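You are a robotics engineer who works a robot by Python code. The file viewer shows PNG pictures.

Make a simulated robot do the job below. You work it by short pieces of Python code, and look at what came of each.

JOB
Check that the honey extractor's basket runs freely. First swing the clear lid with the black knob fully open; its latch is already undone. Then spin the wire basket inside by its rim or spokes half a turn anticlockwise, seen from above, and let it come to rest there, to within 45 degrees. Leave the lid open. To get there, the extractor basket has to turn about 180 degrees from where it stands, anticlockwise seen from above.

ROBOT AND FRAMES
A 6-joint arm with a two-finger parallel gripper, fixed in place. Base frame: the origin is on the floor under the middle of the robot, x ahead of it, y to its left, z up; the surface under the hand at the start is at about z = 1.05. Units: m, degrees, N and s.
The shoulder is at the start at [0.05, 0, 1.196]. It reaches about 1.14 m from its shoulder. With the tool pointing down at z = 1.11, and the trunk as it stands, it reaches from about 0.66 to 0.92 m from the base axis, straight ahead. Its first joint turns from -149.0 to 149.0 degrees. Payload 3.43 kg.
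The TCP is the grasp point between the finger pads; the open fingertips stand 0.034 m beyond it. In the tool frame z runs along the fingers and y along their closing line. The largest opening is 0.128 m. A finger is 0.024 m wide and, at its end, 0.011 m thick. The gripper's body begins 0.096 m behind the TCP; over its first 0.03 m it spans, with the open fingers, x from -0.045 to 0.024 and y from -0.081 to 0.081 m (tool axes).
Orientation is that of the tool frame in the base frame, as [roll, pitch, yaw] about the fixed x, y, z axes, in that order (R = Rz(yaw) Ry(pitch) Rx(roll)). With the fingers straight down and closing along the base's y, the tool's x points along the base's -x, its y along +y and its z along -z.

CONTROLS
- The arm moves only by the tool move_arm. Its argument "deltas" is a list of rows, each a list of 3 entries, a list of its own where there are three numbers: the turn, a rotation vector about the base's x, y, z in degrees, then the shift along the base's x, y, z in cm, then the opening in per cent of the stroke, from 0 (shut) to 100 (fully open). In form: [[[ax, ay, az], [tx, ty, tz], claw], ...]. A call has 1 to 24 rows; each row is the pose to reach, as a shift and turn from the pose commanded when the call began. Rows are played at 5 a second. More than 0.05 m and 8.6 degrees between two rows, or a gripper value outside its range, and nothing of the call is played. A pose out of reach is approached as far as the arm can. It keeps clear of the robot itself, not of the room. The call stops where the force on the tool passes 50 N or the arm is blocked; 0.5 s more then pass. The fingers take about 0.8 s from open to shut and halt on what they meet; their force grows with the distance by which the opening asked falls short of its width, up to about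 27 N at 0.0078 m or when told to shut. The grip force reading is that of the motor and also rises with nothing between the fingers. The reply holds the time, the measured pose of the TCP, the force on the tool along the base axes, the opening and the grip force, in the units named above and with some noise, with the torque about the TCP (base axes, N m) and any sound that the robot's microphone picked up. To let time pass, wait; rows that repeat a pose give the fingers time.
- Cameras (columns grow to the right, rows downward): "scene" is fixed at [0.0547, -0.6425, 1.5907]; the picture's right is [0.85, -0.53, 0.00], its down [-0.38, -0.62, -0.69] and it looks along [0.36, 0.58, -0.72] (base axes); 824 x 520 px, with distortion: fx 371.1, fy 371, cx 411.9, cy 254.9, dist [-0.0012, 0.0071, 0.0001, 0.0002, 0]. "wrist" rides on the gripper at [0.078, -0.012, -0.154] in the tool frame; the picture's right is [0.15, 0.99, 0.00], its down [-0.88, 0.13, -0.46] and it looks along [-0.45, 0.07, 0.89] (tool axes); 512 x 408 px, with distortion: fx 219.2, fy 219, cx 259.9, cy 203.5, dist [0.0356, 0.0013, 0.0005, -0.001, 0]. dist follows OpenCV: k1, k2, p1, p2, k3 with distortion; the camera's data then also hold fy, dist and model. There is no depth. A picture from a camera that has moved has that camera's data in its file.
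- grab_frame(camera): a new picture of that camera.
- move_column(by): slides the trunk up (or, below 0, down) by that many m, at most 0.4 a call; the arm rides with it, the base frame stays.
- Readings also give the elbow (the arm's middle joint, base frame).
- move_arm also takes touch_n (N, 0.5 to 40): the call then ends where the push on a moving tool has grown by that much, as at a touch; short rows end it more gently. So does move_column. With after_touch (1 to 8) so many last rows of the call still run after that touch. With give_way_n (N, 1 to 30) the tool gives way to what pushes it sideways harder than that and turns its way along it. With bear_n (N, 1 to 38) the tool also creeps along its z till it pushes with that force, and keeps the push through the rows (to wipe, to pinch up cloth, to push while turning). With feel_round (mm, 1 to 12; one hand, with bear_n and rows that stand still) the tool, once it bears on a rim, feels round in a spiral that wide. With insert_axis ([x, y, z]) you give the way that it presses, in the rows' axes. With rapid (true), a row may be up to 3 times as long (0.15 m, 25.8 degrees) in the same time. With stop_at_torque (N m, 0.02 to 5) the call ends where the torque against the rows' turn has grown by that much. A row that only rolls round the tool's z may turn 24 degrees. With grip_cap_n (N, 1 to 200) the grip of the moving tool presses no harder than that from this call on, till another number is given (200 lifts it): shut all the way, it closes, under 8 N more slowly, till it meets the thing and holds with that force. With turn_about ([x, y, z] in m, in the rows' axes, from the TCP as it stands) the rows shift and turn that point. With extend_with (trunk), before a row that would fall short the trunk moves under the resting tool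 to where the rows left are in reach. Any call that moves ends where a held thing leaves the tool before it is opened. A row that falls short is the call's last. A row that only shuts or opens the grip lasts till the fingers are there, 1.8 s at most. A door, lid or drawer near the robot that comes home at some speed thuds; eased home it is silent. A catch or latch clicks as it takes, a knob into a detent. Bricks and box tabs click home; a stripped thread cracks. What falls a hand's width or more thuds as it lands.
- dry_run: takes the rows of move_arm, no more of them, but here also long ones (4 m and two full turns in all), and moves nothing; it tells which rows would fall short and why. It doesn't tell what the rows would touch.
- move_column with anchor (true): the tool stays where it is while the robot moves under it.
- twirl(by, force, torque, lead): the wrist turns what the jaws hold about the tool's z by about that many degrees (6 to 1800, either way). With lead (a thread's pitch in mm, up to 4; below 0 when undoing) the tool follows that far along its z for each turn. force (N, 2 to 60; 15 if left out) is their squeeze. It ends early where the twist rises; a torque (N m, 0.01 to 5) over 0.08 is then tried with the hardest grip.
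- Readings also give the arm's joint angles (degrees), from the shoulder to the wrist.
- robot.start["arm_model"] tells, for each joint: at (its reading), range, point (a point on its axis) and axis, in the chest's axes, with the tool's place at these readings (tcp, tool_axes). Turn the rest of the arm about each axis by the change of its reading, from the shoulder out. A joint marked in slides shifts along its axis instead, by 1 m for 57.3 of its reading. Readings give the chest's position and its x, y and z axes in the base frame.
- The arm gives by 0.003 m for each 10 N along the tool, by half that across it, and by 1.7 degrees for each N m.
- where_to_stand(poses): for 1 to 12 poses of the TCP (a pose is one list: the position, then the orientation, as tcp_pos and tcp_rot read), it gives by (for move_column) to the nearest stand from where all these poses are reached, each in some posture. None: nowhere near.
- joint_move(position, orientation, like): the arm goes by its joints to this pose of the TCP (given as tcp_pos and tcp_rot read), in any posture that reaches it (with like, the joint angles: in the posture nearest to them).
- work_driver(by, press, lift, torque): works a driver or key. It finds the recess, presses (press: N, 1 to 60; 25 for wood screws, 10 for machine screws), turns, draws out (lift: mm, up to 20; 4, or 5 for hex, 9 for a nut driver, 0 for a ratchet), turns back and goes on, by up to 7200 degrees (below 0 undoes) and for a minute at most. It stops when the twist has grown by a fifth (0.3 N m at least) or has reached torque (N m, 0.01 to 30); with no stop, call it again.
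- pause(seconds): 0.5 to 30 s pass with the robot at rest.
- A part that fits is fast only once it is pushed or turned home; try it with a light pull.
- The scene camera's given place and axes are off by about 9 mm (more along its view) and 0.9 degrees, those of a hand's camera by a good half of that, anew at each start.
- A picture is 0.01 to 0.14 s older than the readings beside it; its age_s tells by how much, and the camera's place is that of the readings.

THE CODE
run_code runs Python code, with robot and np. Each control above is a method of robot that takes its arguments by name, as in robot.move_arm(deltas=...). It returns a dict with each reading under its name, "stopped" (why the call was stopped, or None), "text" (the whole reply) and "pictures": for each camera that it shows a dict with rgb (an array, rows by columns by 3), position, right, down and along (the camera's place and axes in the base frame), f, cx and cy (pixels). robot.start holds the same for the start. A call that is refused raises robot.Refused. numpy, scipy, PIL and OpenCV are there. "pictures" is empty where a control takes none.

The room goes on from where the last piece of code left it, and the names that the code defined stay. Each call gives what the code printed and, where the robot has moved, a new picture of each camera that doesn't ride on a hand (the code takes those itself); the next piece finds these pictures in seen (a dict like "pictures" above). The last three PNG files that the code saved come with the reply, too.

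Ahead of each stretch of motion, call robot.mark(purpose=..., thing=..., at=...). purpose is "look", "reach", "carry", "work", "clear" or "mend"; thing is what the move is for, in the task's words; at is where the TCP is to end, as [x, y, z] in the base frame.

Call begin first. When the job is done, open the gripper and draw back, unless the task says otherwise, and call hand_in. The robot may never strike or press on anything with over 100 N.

Request:
begin()

```text
The code runs in /workdir/runs/start0.
t: 0.0
tcp_pos: [0.8229, -0.0619, 1.1141]
tcp_rot: [-180.0, 0.0, -180.0]
ft_force: [-0.3, -0.6, -0.5]
moment: [0.0, -0.01, 0.03]
gripper_width: 0.128
grasp_force: 0.1
joint angles: [4.6, 102.0, 0.0, 15.7, 0.0, -102.0, -4.6]
elbow: [0.7273, -0.0539, 1.3387]
trunk travel left (down, up): [-0.671, 0.039]
chest position: [-0.0003, -0.0007, 1.1944]
chest axes: [[1.0, 0.0, 0.0], [0.0, 1.0, 0.0], [0.0, 0.0, 1.0]]
at 0 s; pictures: scene
```

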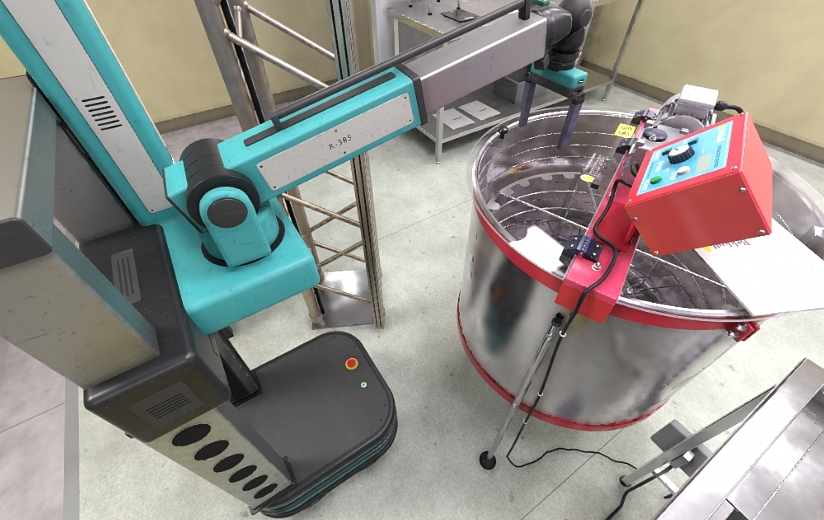

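```python
from PIL import Image
import cv2
print(robot.start.keys())
print(robot.start['text'])
print(robot.start['arm_model'])
s=robot.grab_frame(camera='scene'); w=robot.grab_frame(camera='wrist')
S0=s['pictures']['scene']; W0=w['pictures']['wrist']
print({k:v for k,v in S0.items() if k!='rgb'})
print({k:v for k,v in W0.items() if k!='rgb'})
def save(p,name,box=None,sc=2):
    im=Image.fromarray(p['rgb'] if isinstance(p,dict) else p)
    if box: im=im.crop(box)
    im=im.resize((int(im.width*sc),int(im.height*sc)),Image.LANCZOS); im.save(name)
save(S0,'s.png',(440,40,824,360),4)
save(W0,'w.png',None,2.5)
```

```text
dict_keys(['stopped', 'text', 't', 'tcp_pos', 'tcp_rot', 'ft_force', 'moment', 'gripper_width', 'grasp_force', 'joint angles', 'elbow', 'trunk travel left (down, up)', 'chest position', 'chest axes', 'pictures', 'arm_model'])
t: 0.0
tcp_pos: [0.8229, -0.0619, 1.1141]
tcp_rot: [-180.0, 0.0, -180.0]
ft_force: [-0.3, -0.6, -0.5]
moment: [0.0, -0.01, 0.03]
gripper_width: 0.128
grasp_force: 0.1
joint angles: [4.6, 102.0, 0.0, 15.7, 0.0, -102.0, -4.6]
elbow: [0.7273, -0.0539, 1.3387]
trunk travel left (down, up): [-0.671, 0.039]
chest position: [-0.0003, -0.0007, 1.1944]
chest axes: [[1.0, 0.0, 0.0], [0.0, 1.0, 0.0], [0.0, 0.0, 1.0]]
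{'at': [4.6, 101.98, 0.0, 15.67, 0.0, -101.98, -4.6], 'range': [[-147.0, 147.0], [38.0, 138.0], [0.0, 0.0], [0.0, 22.0], [-164.0, 164.0], [-115.0, 115.0], [-172.0, 172.0]], 'point': [[0.05, 0.0, -0.1298], [0.0501, 0.0, 0.0002], [0.4401, -0.0314, 0.0832], [0.7262, -0.0544, 0.1441], [0.7262, -0.0544, 0.1441], [0.8237, -0.0623, 0.1648], [0.8237, -0.0623, 0.0998]], 'axis': [[0.0, 0.0, -1.0], [-0.0802, -0.9968, 0.0], [0.0, 0.0, 0.0], [0.9751, -0.0785, 0.2076], [0.9751, -0.0785, 0.2076], [-0.0802, -0.9968, 0.0], [0.0, 0.0, -1.0]], 'slides': [False, False, False, True, False, False, False], 'tcp': [0.8237, -0.0623, -0.0812], 'tool_axes': [[-1.0, 0.0, 0.0], [0.0, 1.0, 0.0], [0.0, 0.0, -1.0]]}
{'position': array([ 0.0547, -0.6425,  1.5907]), 'right': array([ 0.8489, -0.5285,  0.    ]), 'down': array([-0.3831, -0.6153, -0.6889]), 'along': array([ 0.3641,  0.5848, -0.7248]), 'f': 371.1, 'cx': 411.9, 'cy': 254.9, 'fy': 371.0, 'dist': array([-0.0012,  0.0071,  0.0001,  0.0002,  0.    ]), 'model': 'radial', 'age_s': 0.088}
{'position': array([ 0.7451, -0.0747,  1.2679]), 'right': array([-1.467e-01,  9.892e-01,  3.000e-04]), 'down': array([0.8813, 0.1306, 0.4543]), 'along': array([ 0.4493,  0.067 , -0.8909]), 'f': 219.2, 'cx': 259.9, 'cy': 203.5, 'fy': 219.0, 'dist': array([ 0.0356,  0.0013,  0.0005, -0.001 ,  0.    ]), 'model': 'radial', 'age_s': 0.046}
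at 0 s; pictures: s.png, w.png
```

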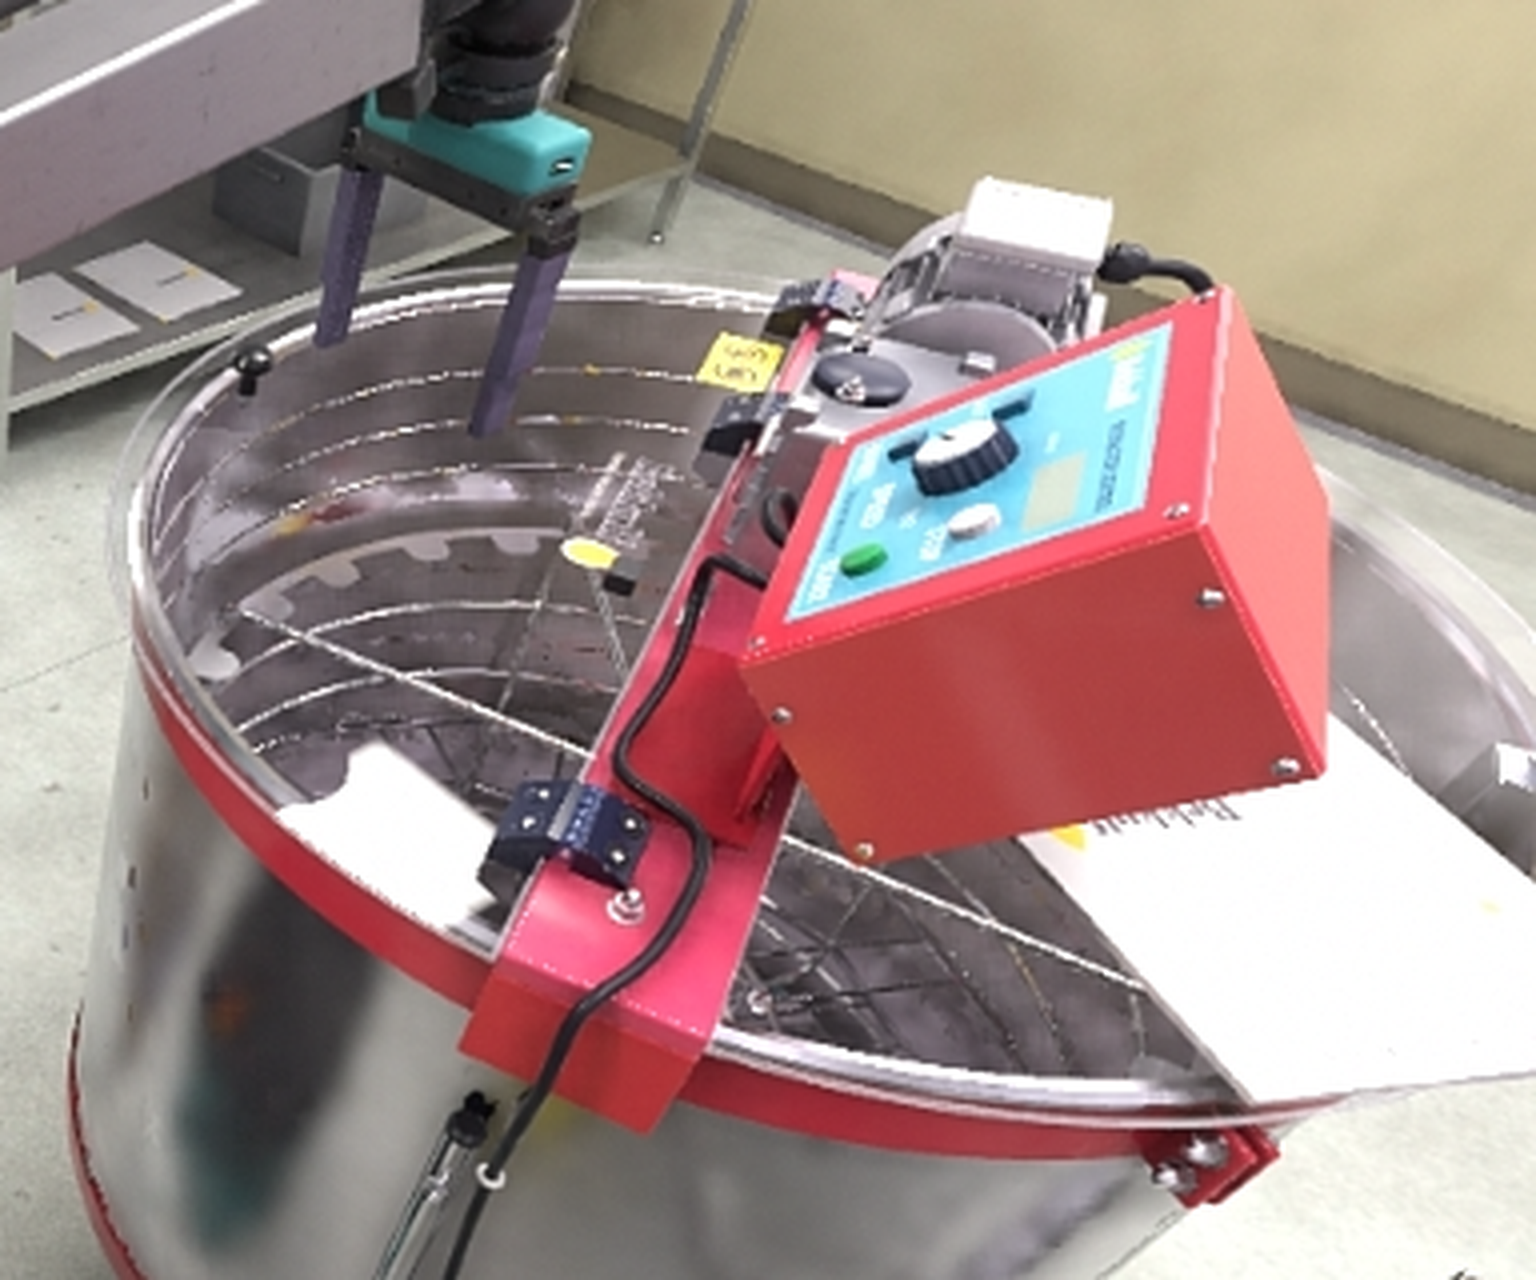

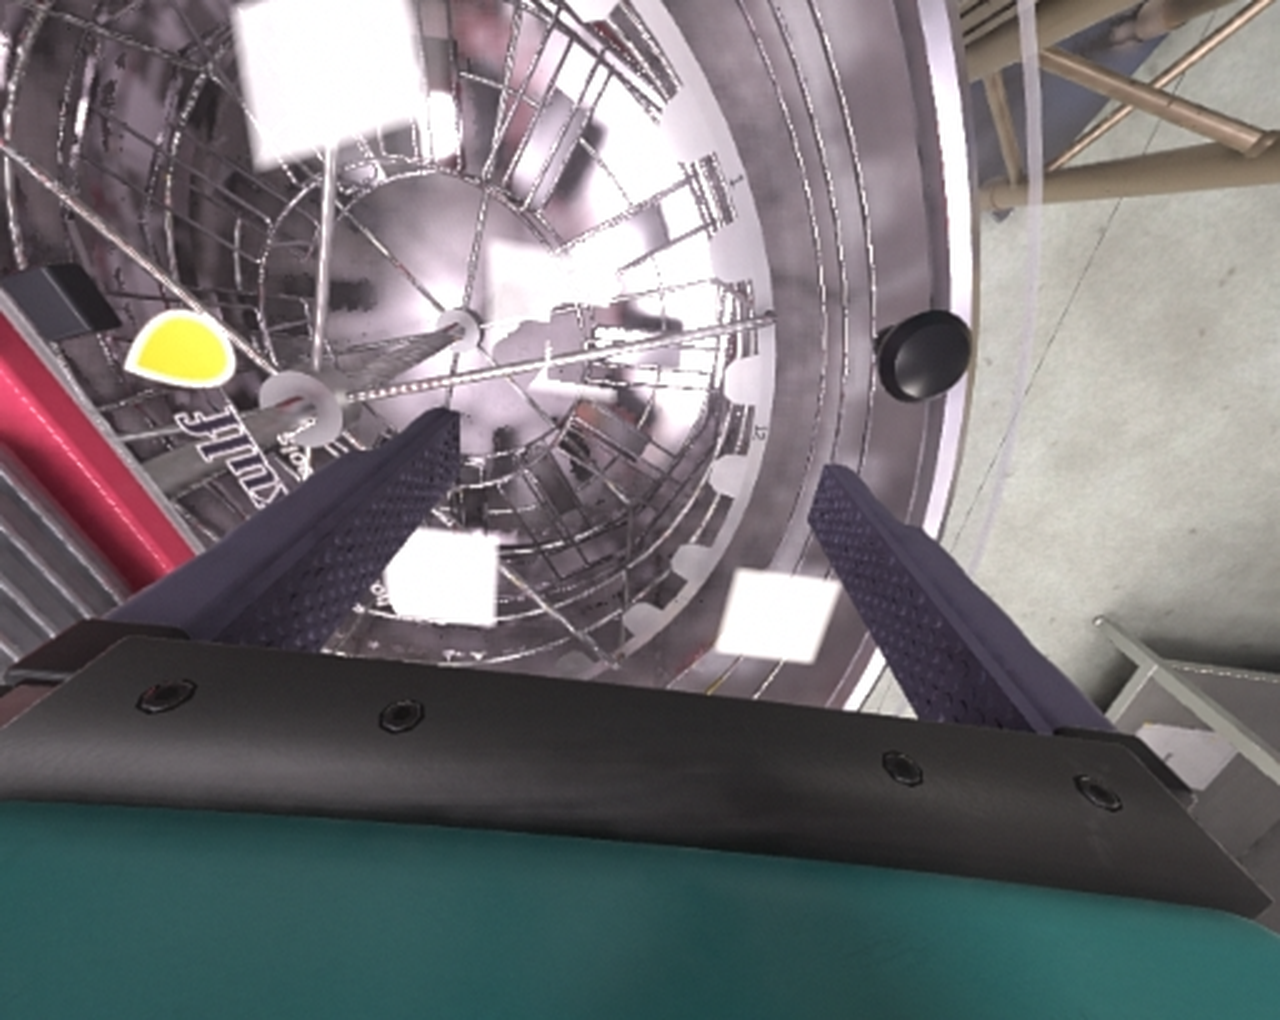

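```python
from scipy.spatial.transform import Rotation as Rot
def Kmat(p): return np.array([[p['f'],0,p['cx']],[0,p['fy'],p['cy']],[0,0,1.]])
def Rm(p): return np.array([p['right'],p['down'],p['along']])
def ray(p,u,v):
    x=cv2.undistortPoints(np.array([[[u,v]]],float),Kmat(p),np.array(p['dist']))[0,0]
    d=Rm(p).T@np.array([x[0],x[1],1]); return np.array(p['position']),d/np.linalg.norm(d)
def onz(p,u,v,z):
    o,d=ray(p,u,v); return o+d*(z-o[2])/d[2]
def proj(p,P):
    P=np.atleast_2d(P); Pc=(P-p['position'])@Rm(p).T
    uv,_=cv2.projectPoints(Pc,np.zeros(3),np.zeros(3),Kmat(p),np.array(p['dist'])); uv=uv[:,0]
    uv[Pc[:,2]<0.02]=np.nan
    return uv
def tri(*obs):
    A=np.zeros((3,3));b=np.zeros(3);L=[]
    for p,u,v in obs:
        o,d=ray(p,u,v);M=np.eye(3)-np.outer(d,d);A+=M;b+=M@o;L.append((o,M))
    X=np.linalg.solve(A,b); return X,[round(float(np.linalg.norm(M@(X-o))),4) for o,M in L]
def grab(cam,n=6):
    ps=[robot.grab_frame(camera=cam)['pictures'][cam] for _ in range(n)]
    p=dict(ps[-1]); p['rgb']=np.mean([q['rgb'] for q in ps],0).round().astype(np.uint8); return p
S0=grab('scene',8); W0=grab('wrist',8)
np.set_printoptions(precision=4,suppress=True)
print('knob',tri((S0,502.6,130),(W0,369.7,142)))
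def gridsave(p,name,box,sc,step=20):
    from PIL import ImageDraw
    im=Image.fromarray(p['rgb'] if isinstance(p,dict) else p).crop(box); im=im.resize((int(im.width*sc),int(im.height*sc)),Image.BICUBIC)
    d=ImageDraw.Draw(im)
    for u in range((box[0]//step+1)*step,box[2],step):
        x=(u+.5-box[0])*sc; d.line([x,0,x,8],fill=(0,255,0)); d.text((x+2,8),str(u),fill=(0,255,0))
        for v in range((box[1]//step+1)*step,box[3],step):
            y=(v+.5-box[1])*sc; d.ellipse([x-1,y-1,x+1,y+1],fill=(0,255,0))
    for v in range((box[1]//step+1)*step,box[3],step):
        y=(v+.5-box[1])*sc; d.line([0,y,8,y],fill=(0,255,0)); d.text((10,y-5),str(v),fill=(0,255,0))
    im.save(name)
gridsave(S0,'a.png',(460,90,680,290),6)
gridsave(S0,'b.png',(540,70,824,360),4.5)
gridsave(W0,'c.png',(0,0,440,300),3.4)
```

```text
knob (array([0.7651, 0.0219, 1.091 ]), [0.0061, 0.0061])
at 0 s; pictures: a.png, b.png, c.png
```

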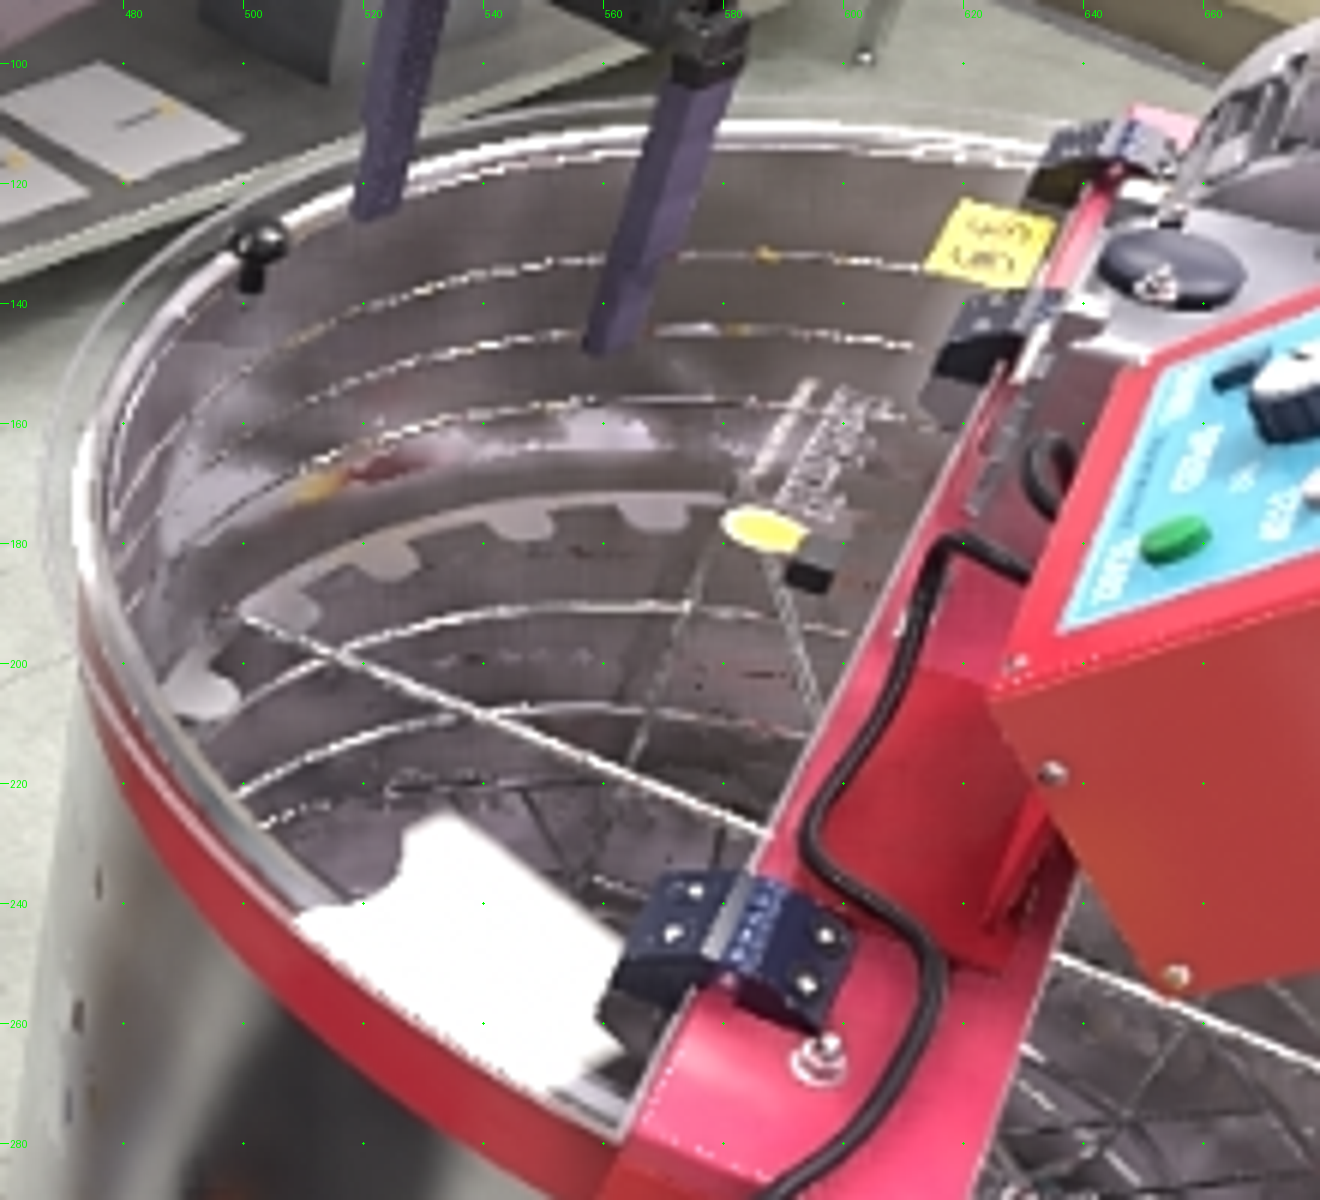

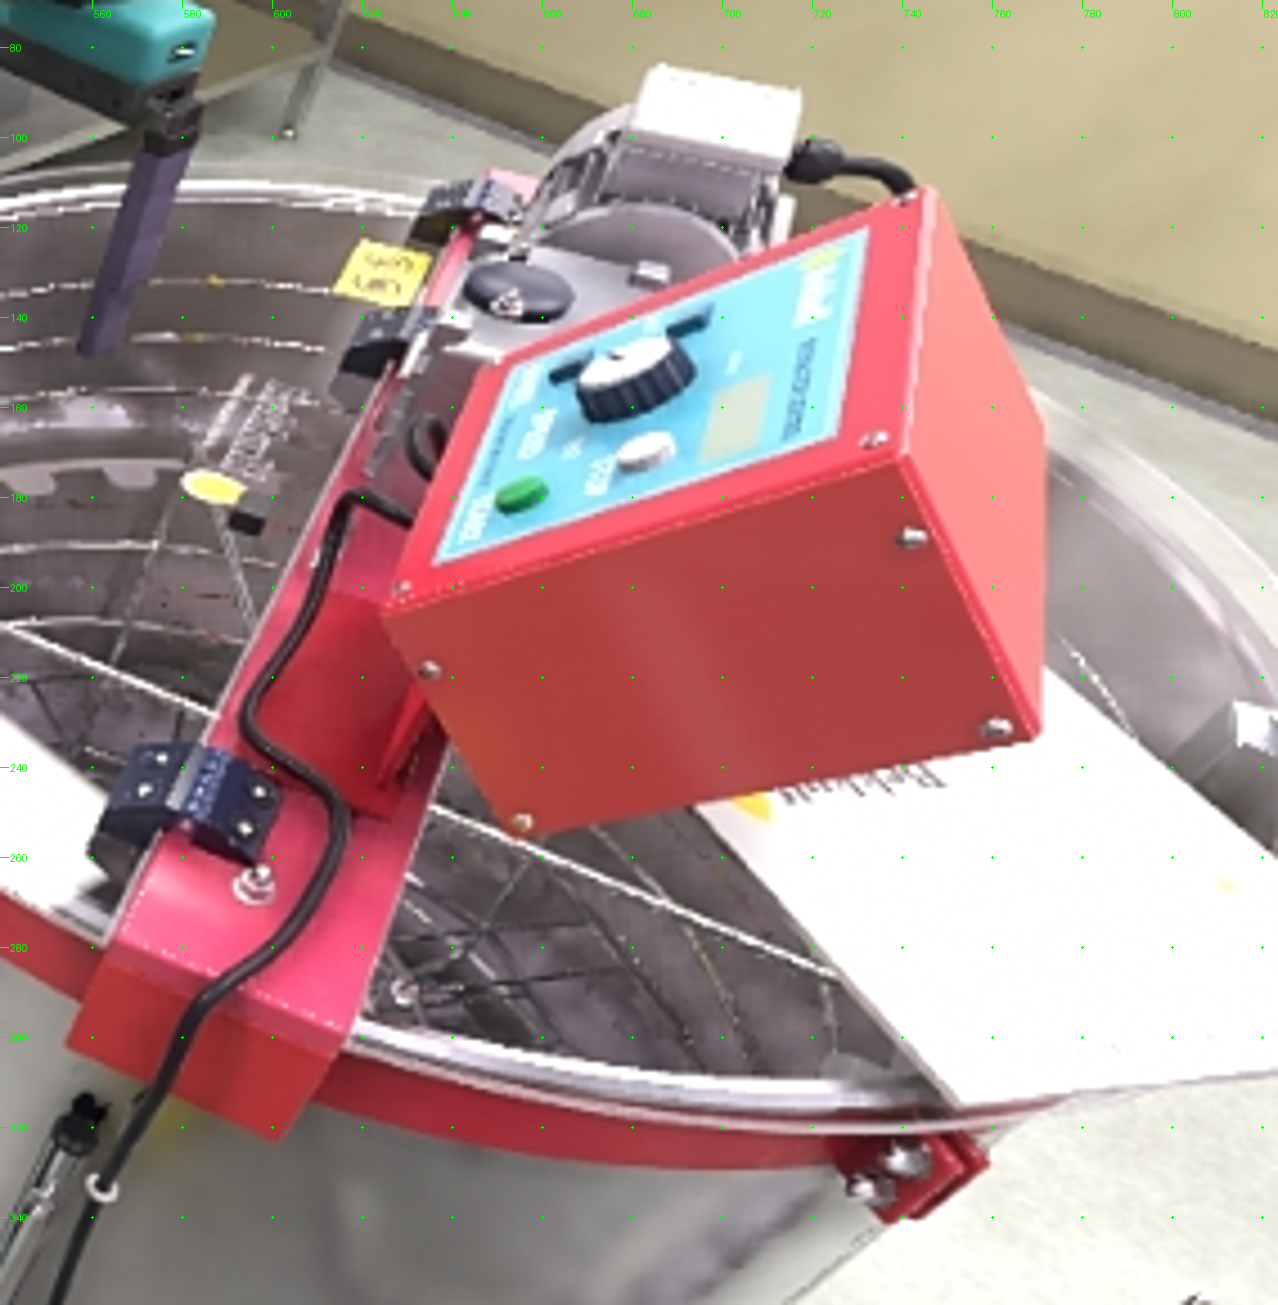

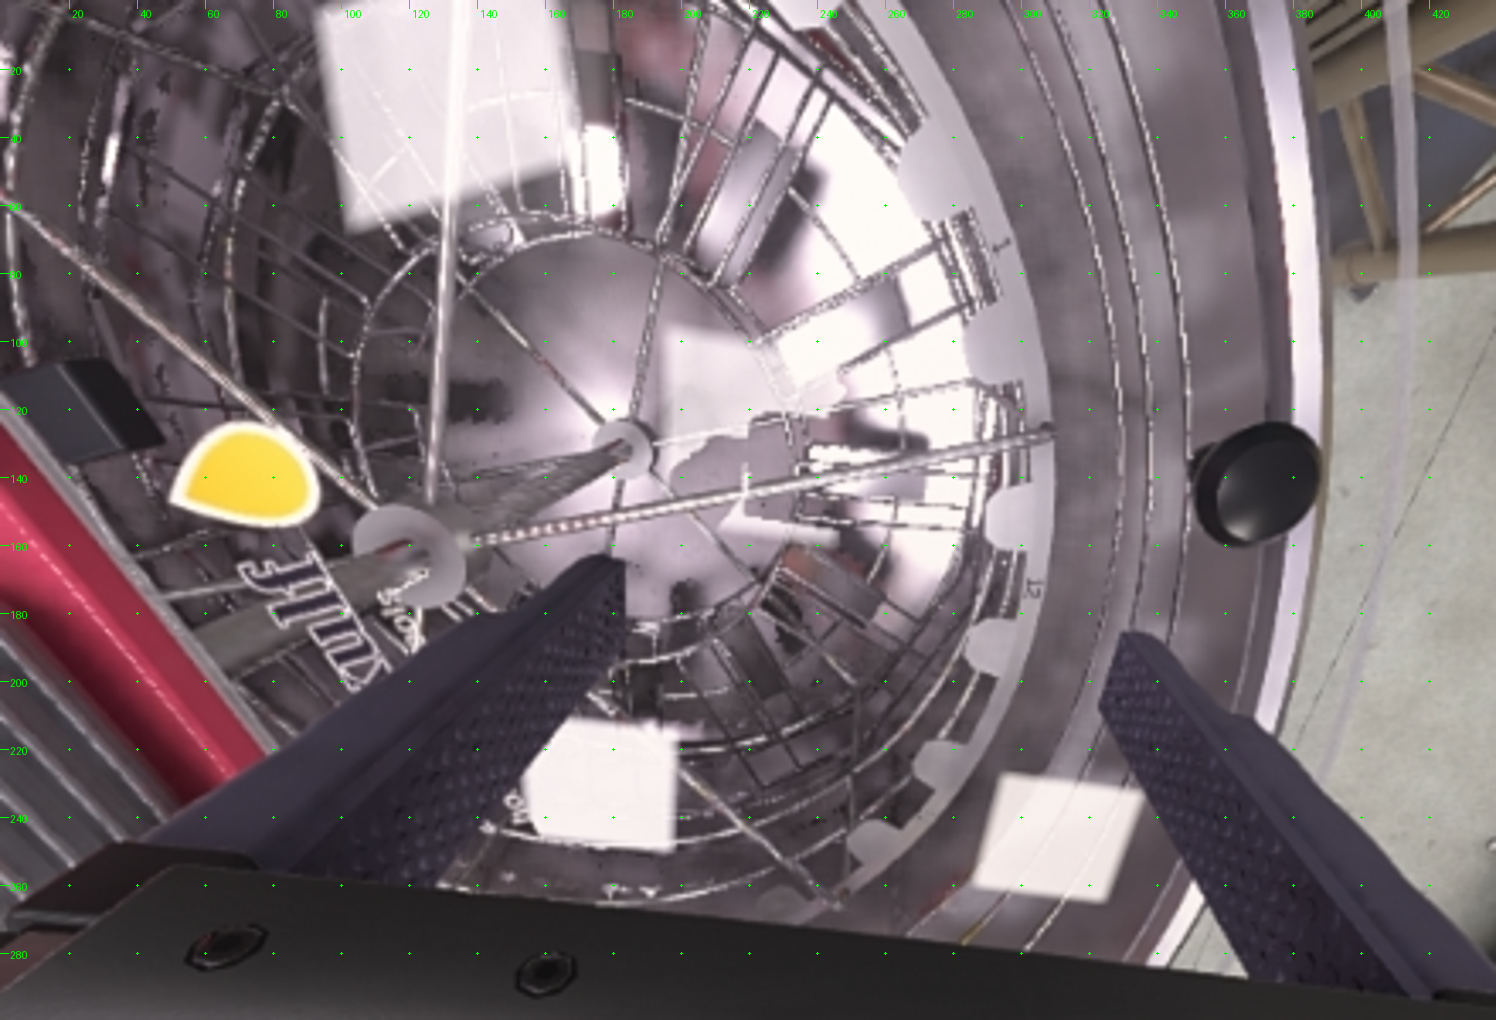

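```python
T=np.array([0.8229,-0.0619,1.1141])
for sy in (1,-1):
    for dx in (-.012,.012):
        for dy in (0.064,0.075):
            P=T+[dx,sy*dy,-.034]; print(sy,dx,dy,proj(S0,P),proj(W0,P))
print('yellow',tri((S0,586.7,177.5),(W0,72,140)))
print('spoke end',tri((S0,499,192),(W0,308,126.5)))
print('spoke end2',tri((S0,582,173),(W0,247,266)))
print('tab1',tri((S0,508,191),(W0,297,151)))
print('tab2',tri((S0,525,182.5),(W0,292,190)))
print('tab3',tri((S0,546,176),(W0,276,225)))
print('tab4',tri((S0,569,174.5),(W0,257,248)))
print('black block',tri((S0,595,181),(W0,18,120)))
```

```text
1 -0.012 0.064 [[521.2771 133.4879]] [[332.0129 184.6977]]
1 -0.012 0.075 [[518.4953 131.8069]] [[343.6457 186.3064]]
1 0.012 0.064 [[527.6879 131.2053]] [[324.6717 207.4851]]
1 0.012 0.075 [[524.8896 129.5526]] [[335.7193 208.9578]]
-1 -0.012 0.064 [[556.4307 154.7269]] [[191.1353 164.8118]]
-1 -0.012 0.075 [[559.7137 156.7097]] [[178.2919 162.962 ]]
-1 0.012 0.064 [[563.0261 152.0707]] [[191.0298 189.6592]]
-1 0.012 0.075 [[566.324  154.0172]] [[178.8832 188.038 ]]
yellow (array([ 0.8076, -0.2278,  1.0716]), [0.0005, 0.0005])
spoke end (array([0.7843, 0.0126, 0.885 ]), [0.0009, 0.0009])
spoke end2 (array([ 1.0997, -0.0493,  0.8808]), [0.0045, 0.0045])
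tab1 (array([0.8264, 0.009 , 0.8737]), [0.0048, 0.0048])
tab2 (array([0.9025, 0.0146, 0.8752]), [0.0031, 0.0031])
tab3 (array([ 0.9793, -0.0028,  0.8838]), [0.0046, 0.0046])
tab4 (array([ 1.0467, -0.0354,  0.8839]), [0.0012, 0.0012])
black block (array([ 0.796 , -0.2558,  1.0821]), [0.0015, 0.0015])
at 0 s; pictures: none, as the robot has not moved
```

```python
S0=grab('scene',16); W0=grab('wrist',16)
gridsave(S0,'a.png',(485,100,585,165),14,10)
gridsave(S0,'b.png',(545,220,645,330),11,10)
gridsave(S0,'c.png',(575,95,675,200),11,10)
```

```text
at 0 s; pictures: a.png, b.png, c.png
```

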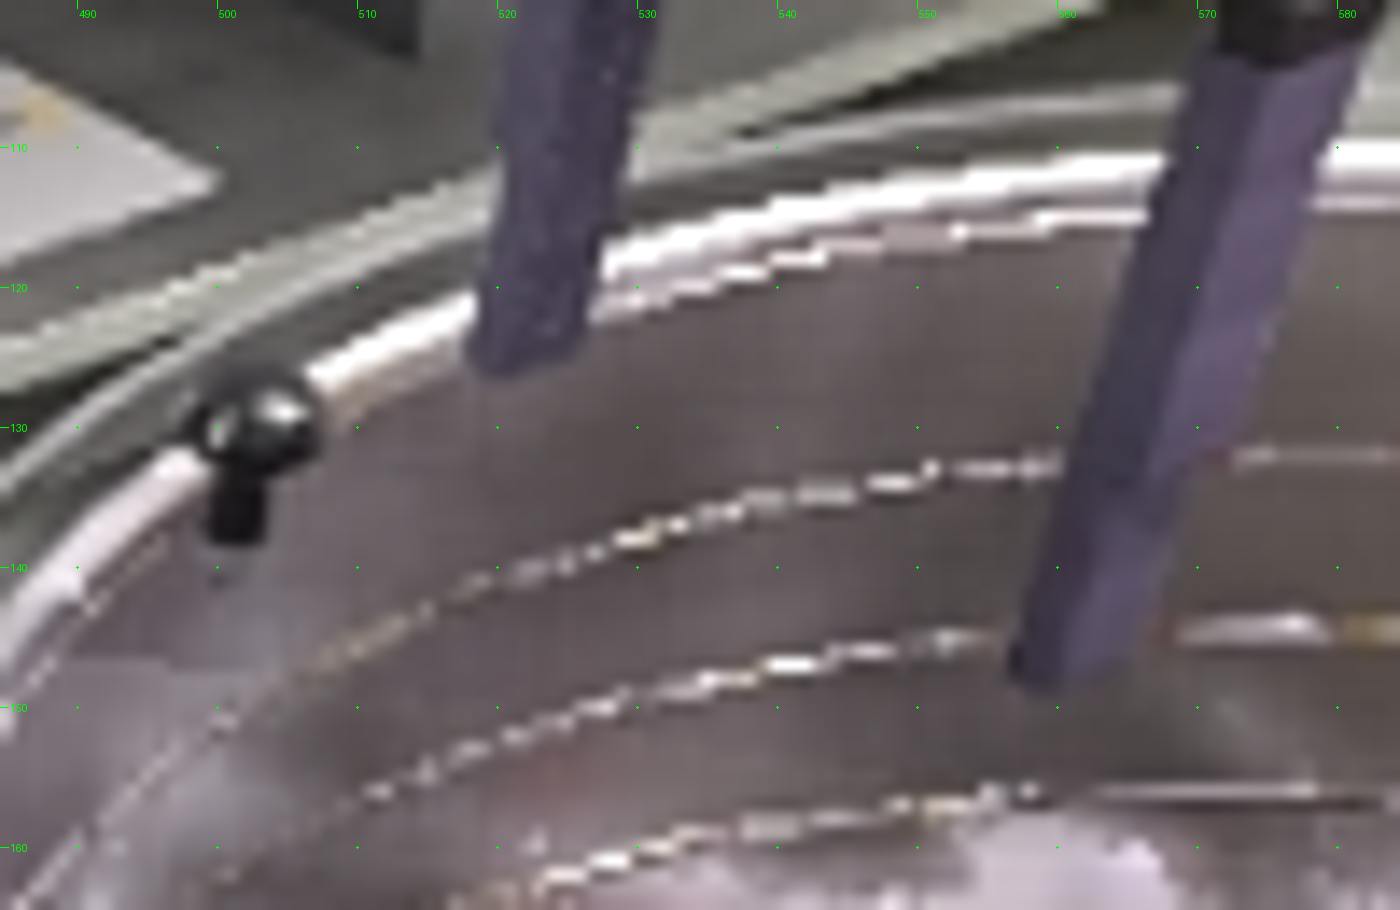

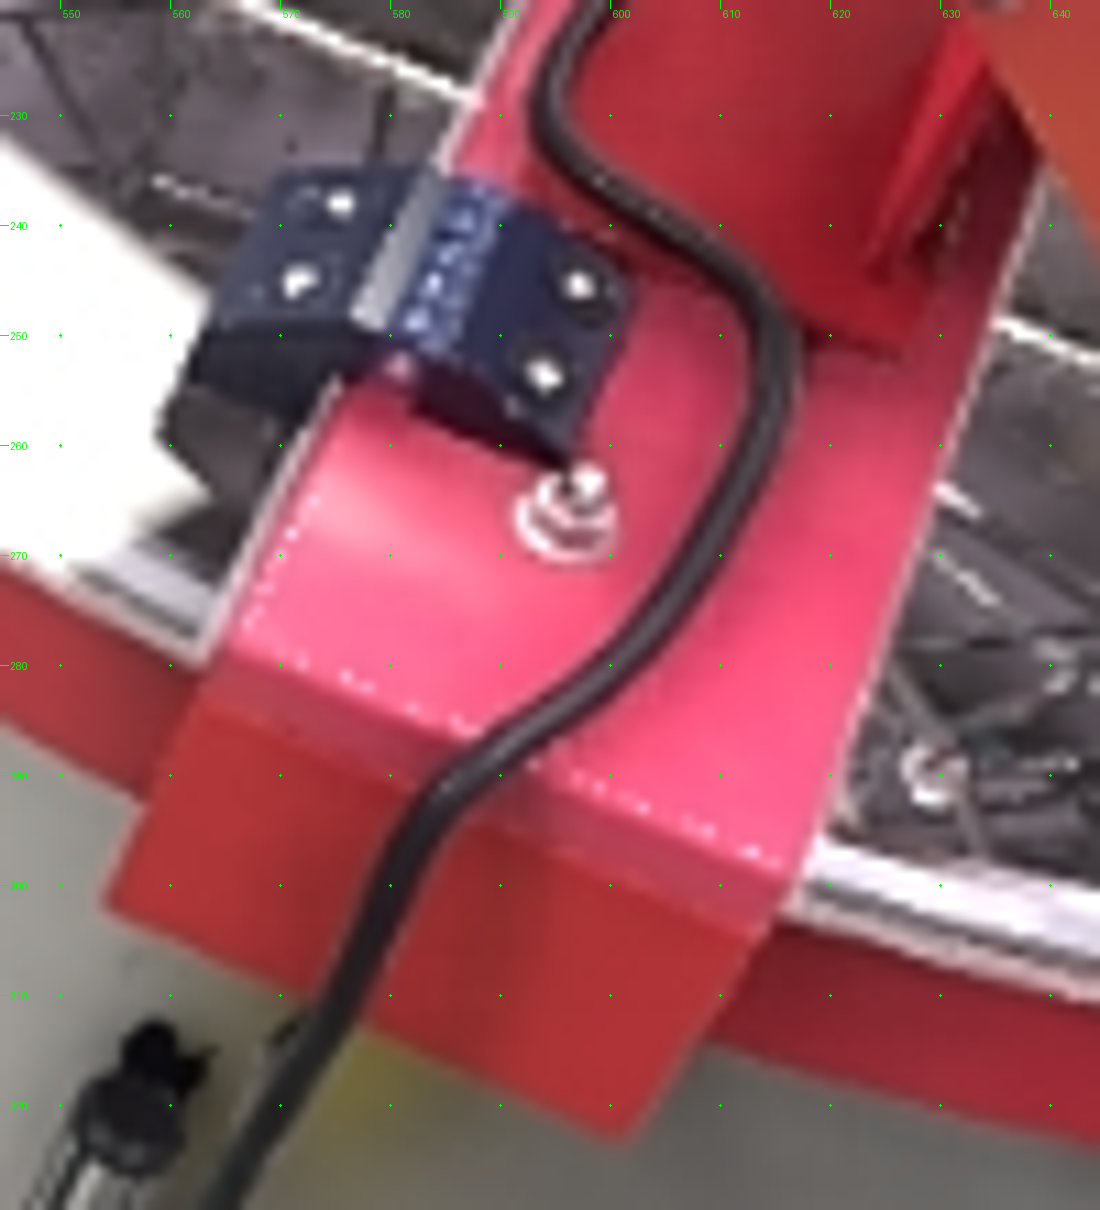

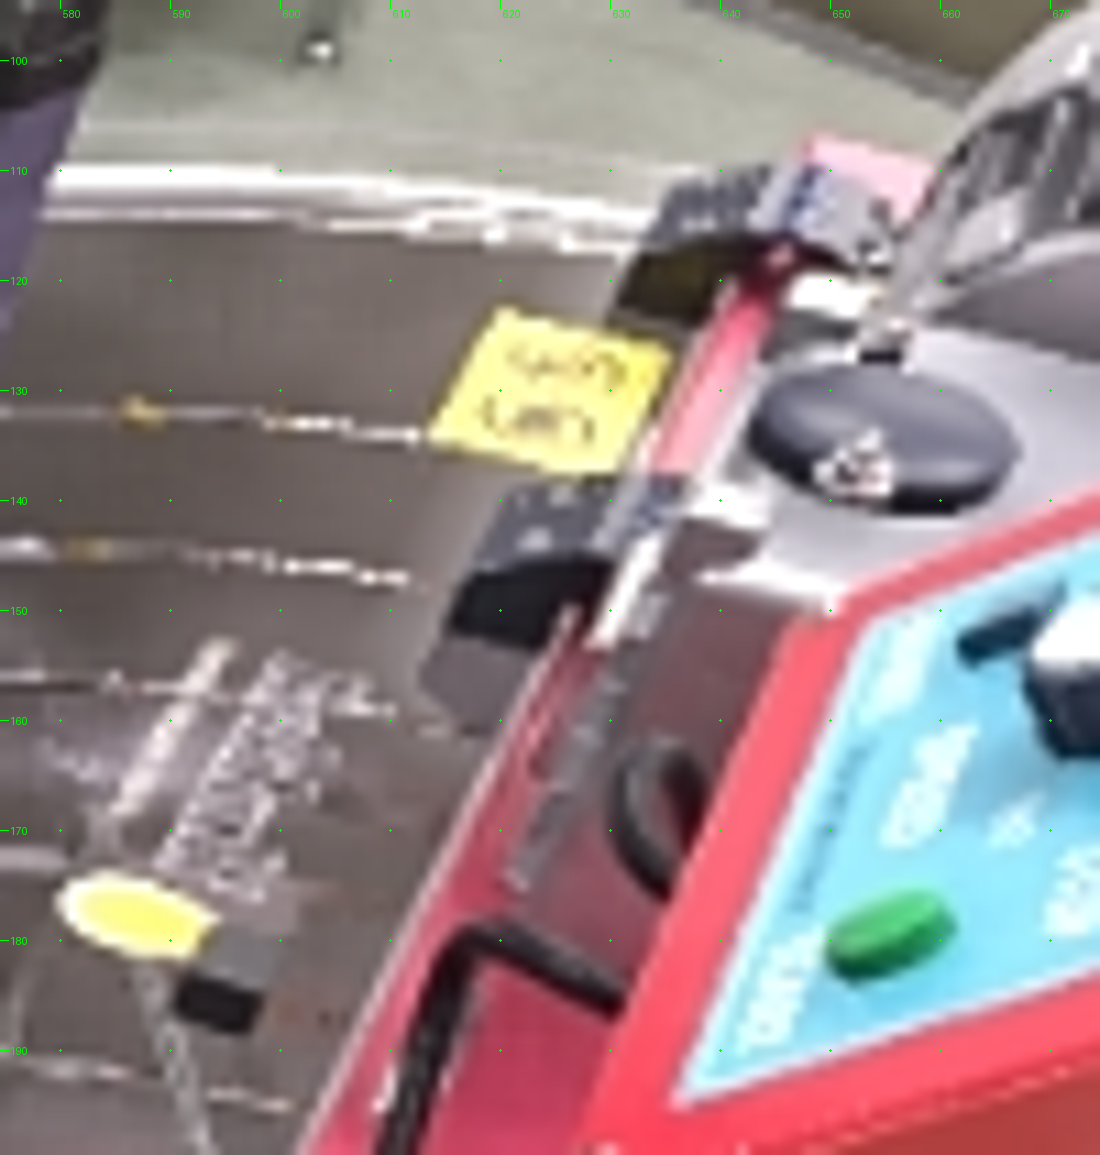

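```python
gridsave(W0,'a.png',(150,110,410,230),5.5,10)
gridsave(S0,'b.png',(455,95,824,345),4,20)
gridsave(W0,'c.png',(0,90,200,260),7,10)
```

```text
at 0 s; pictures: a.png, b.png, c.png
```

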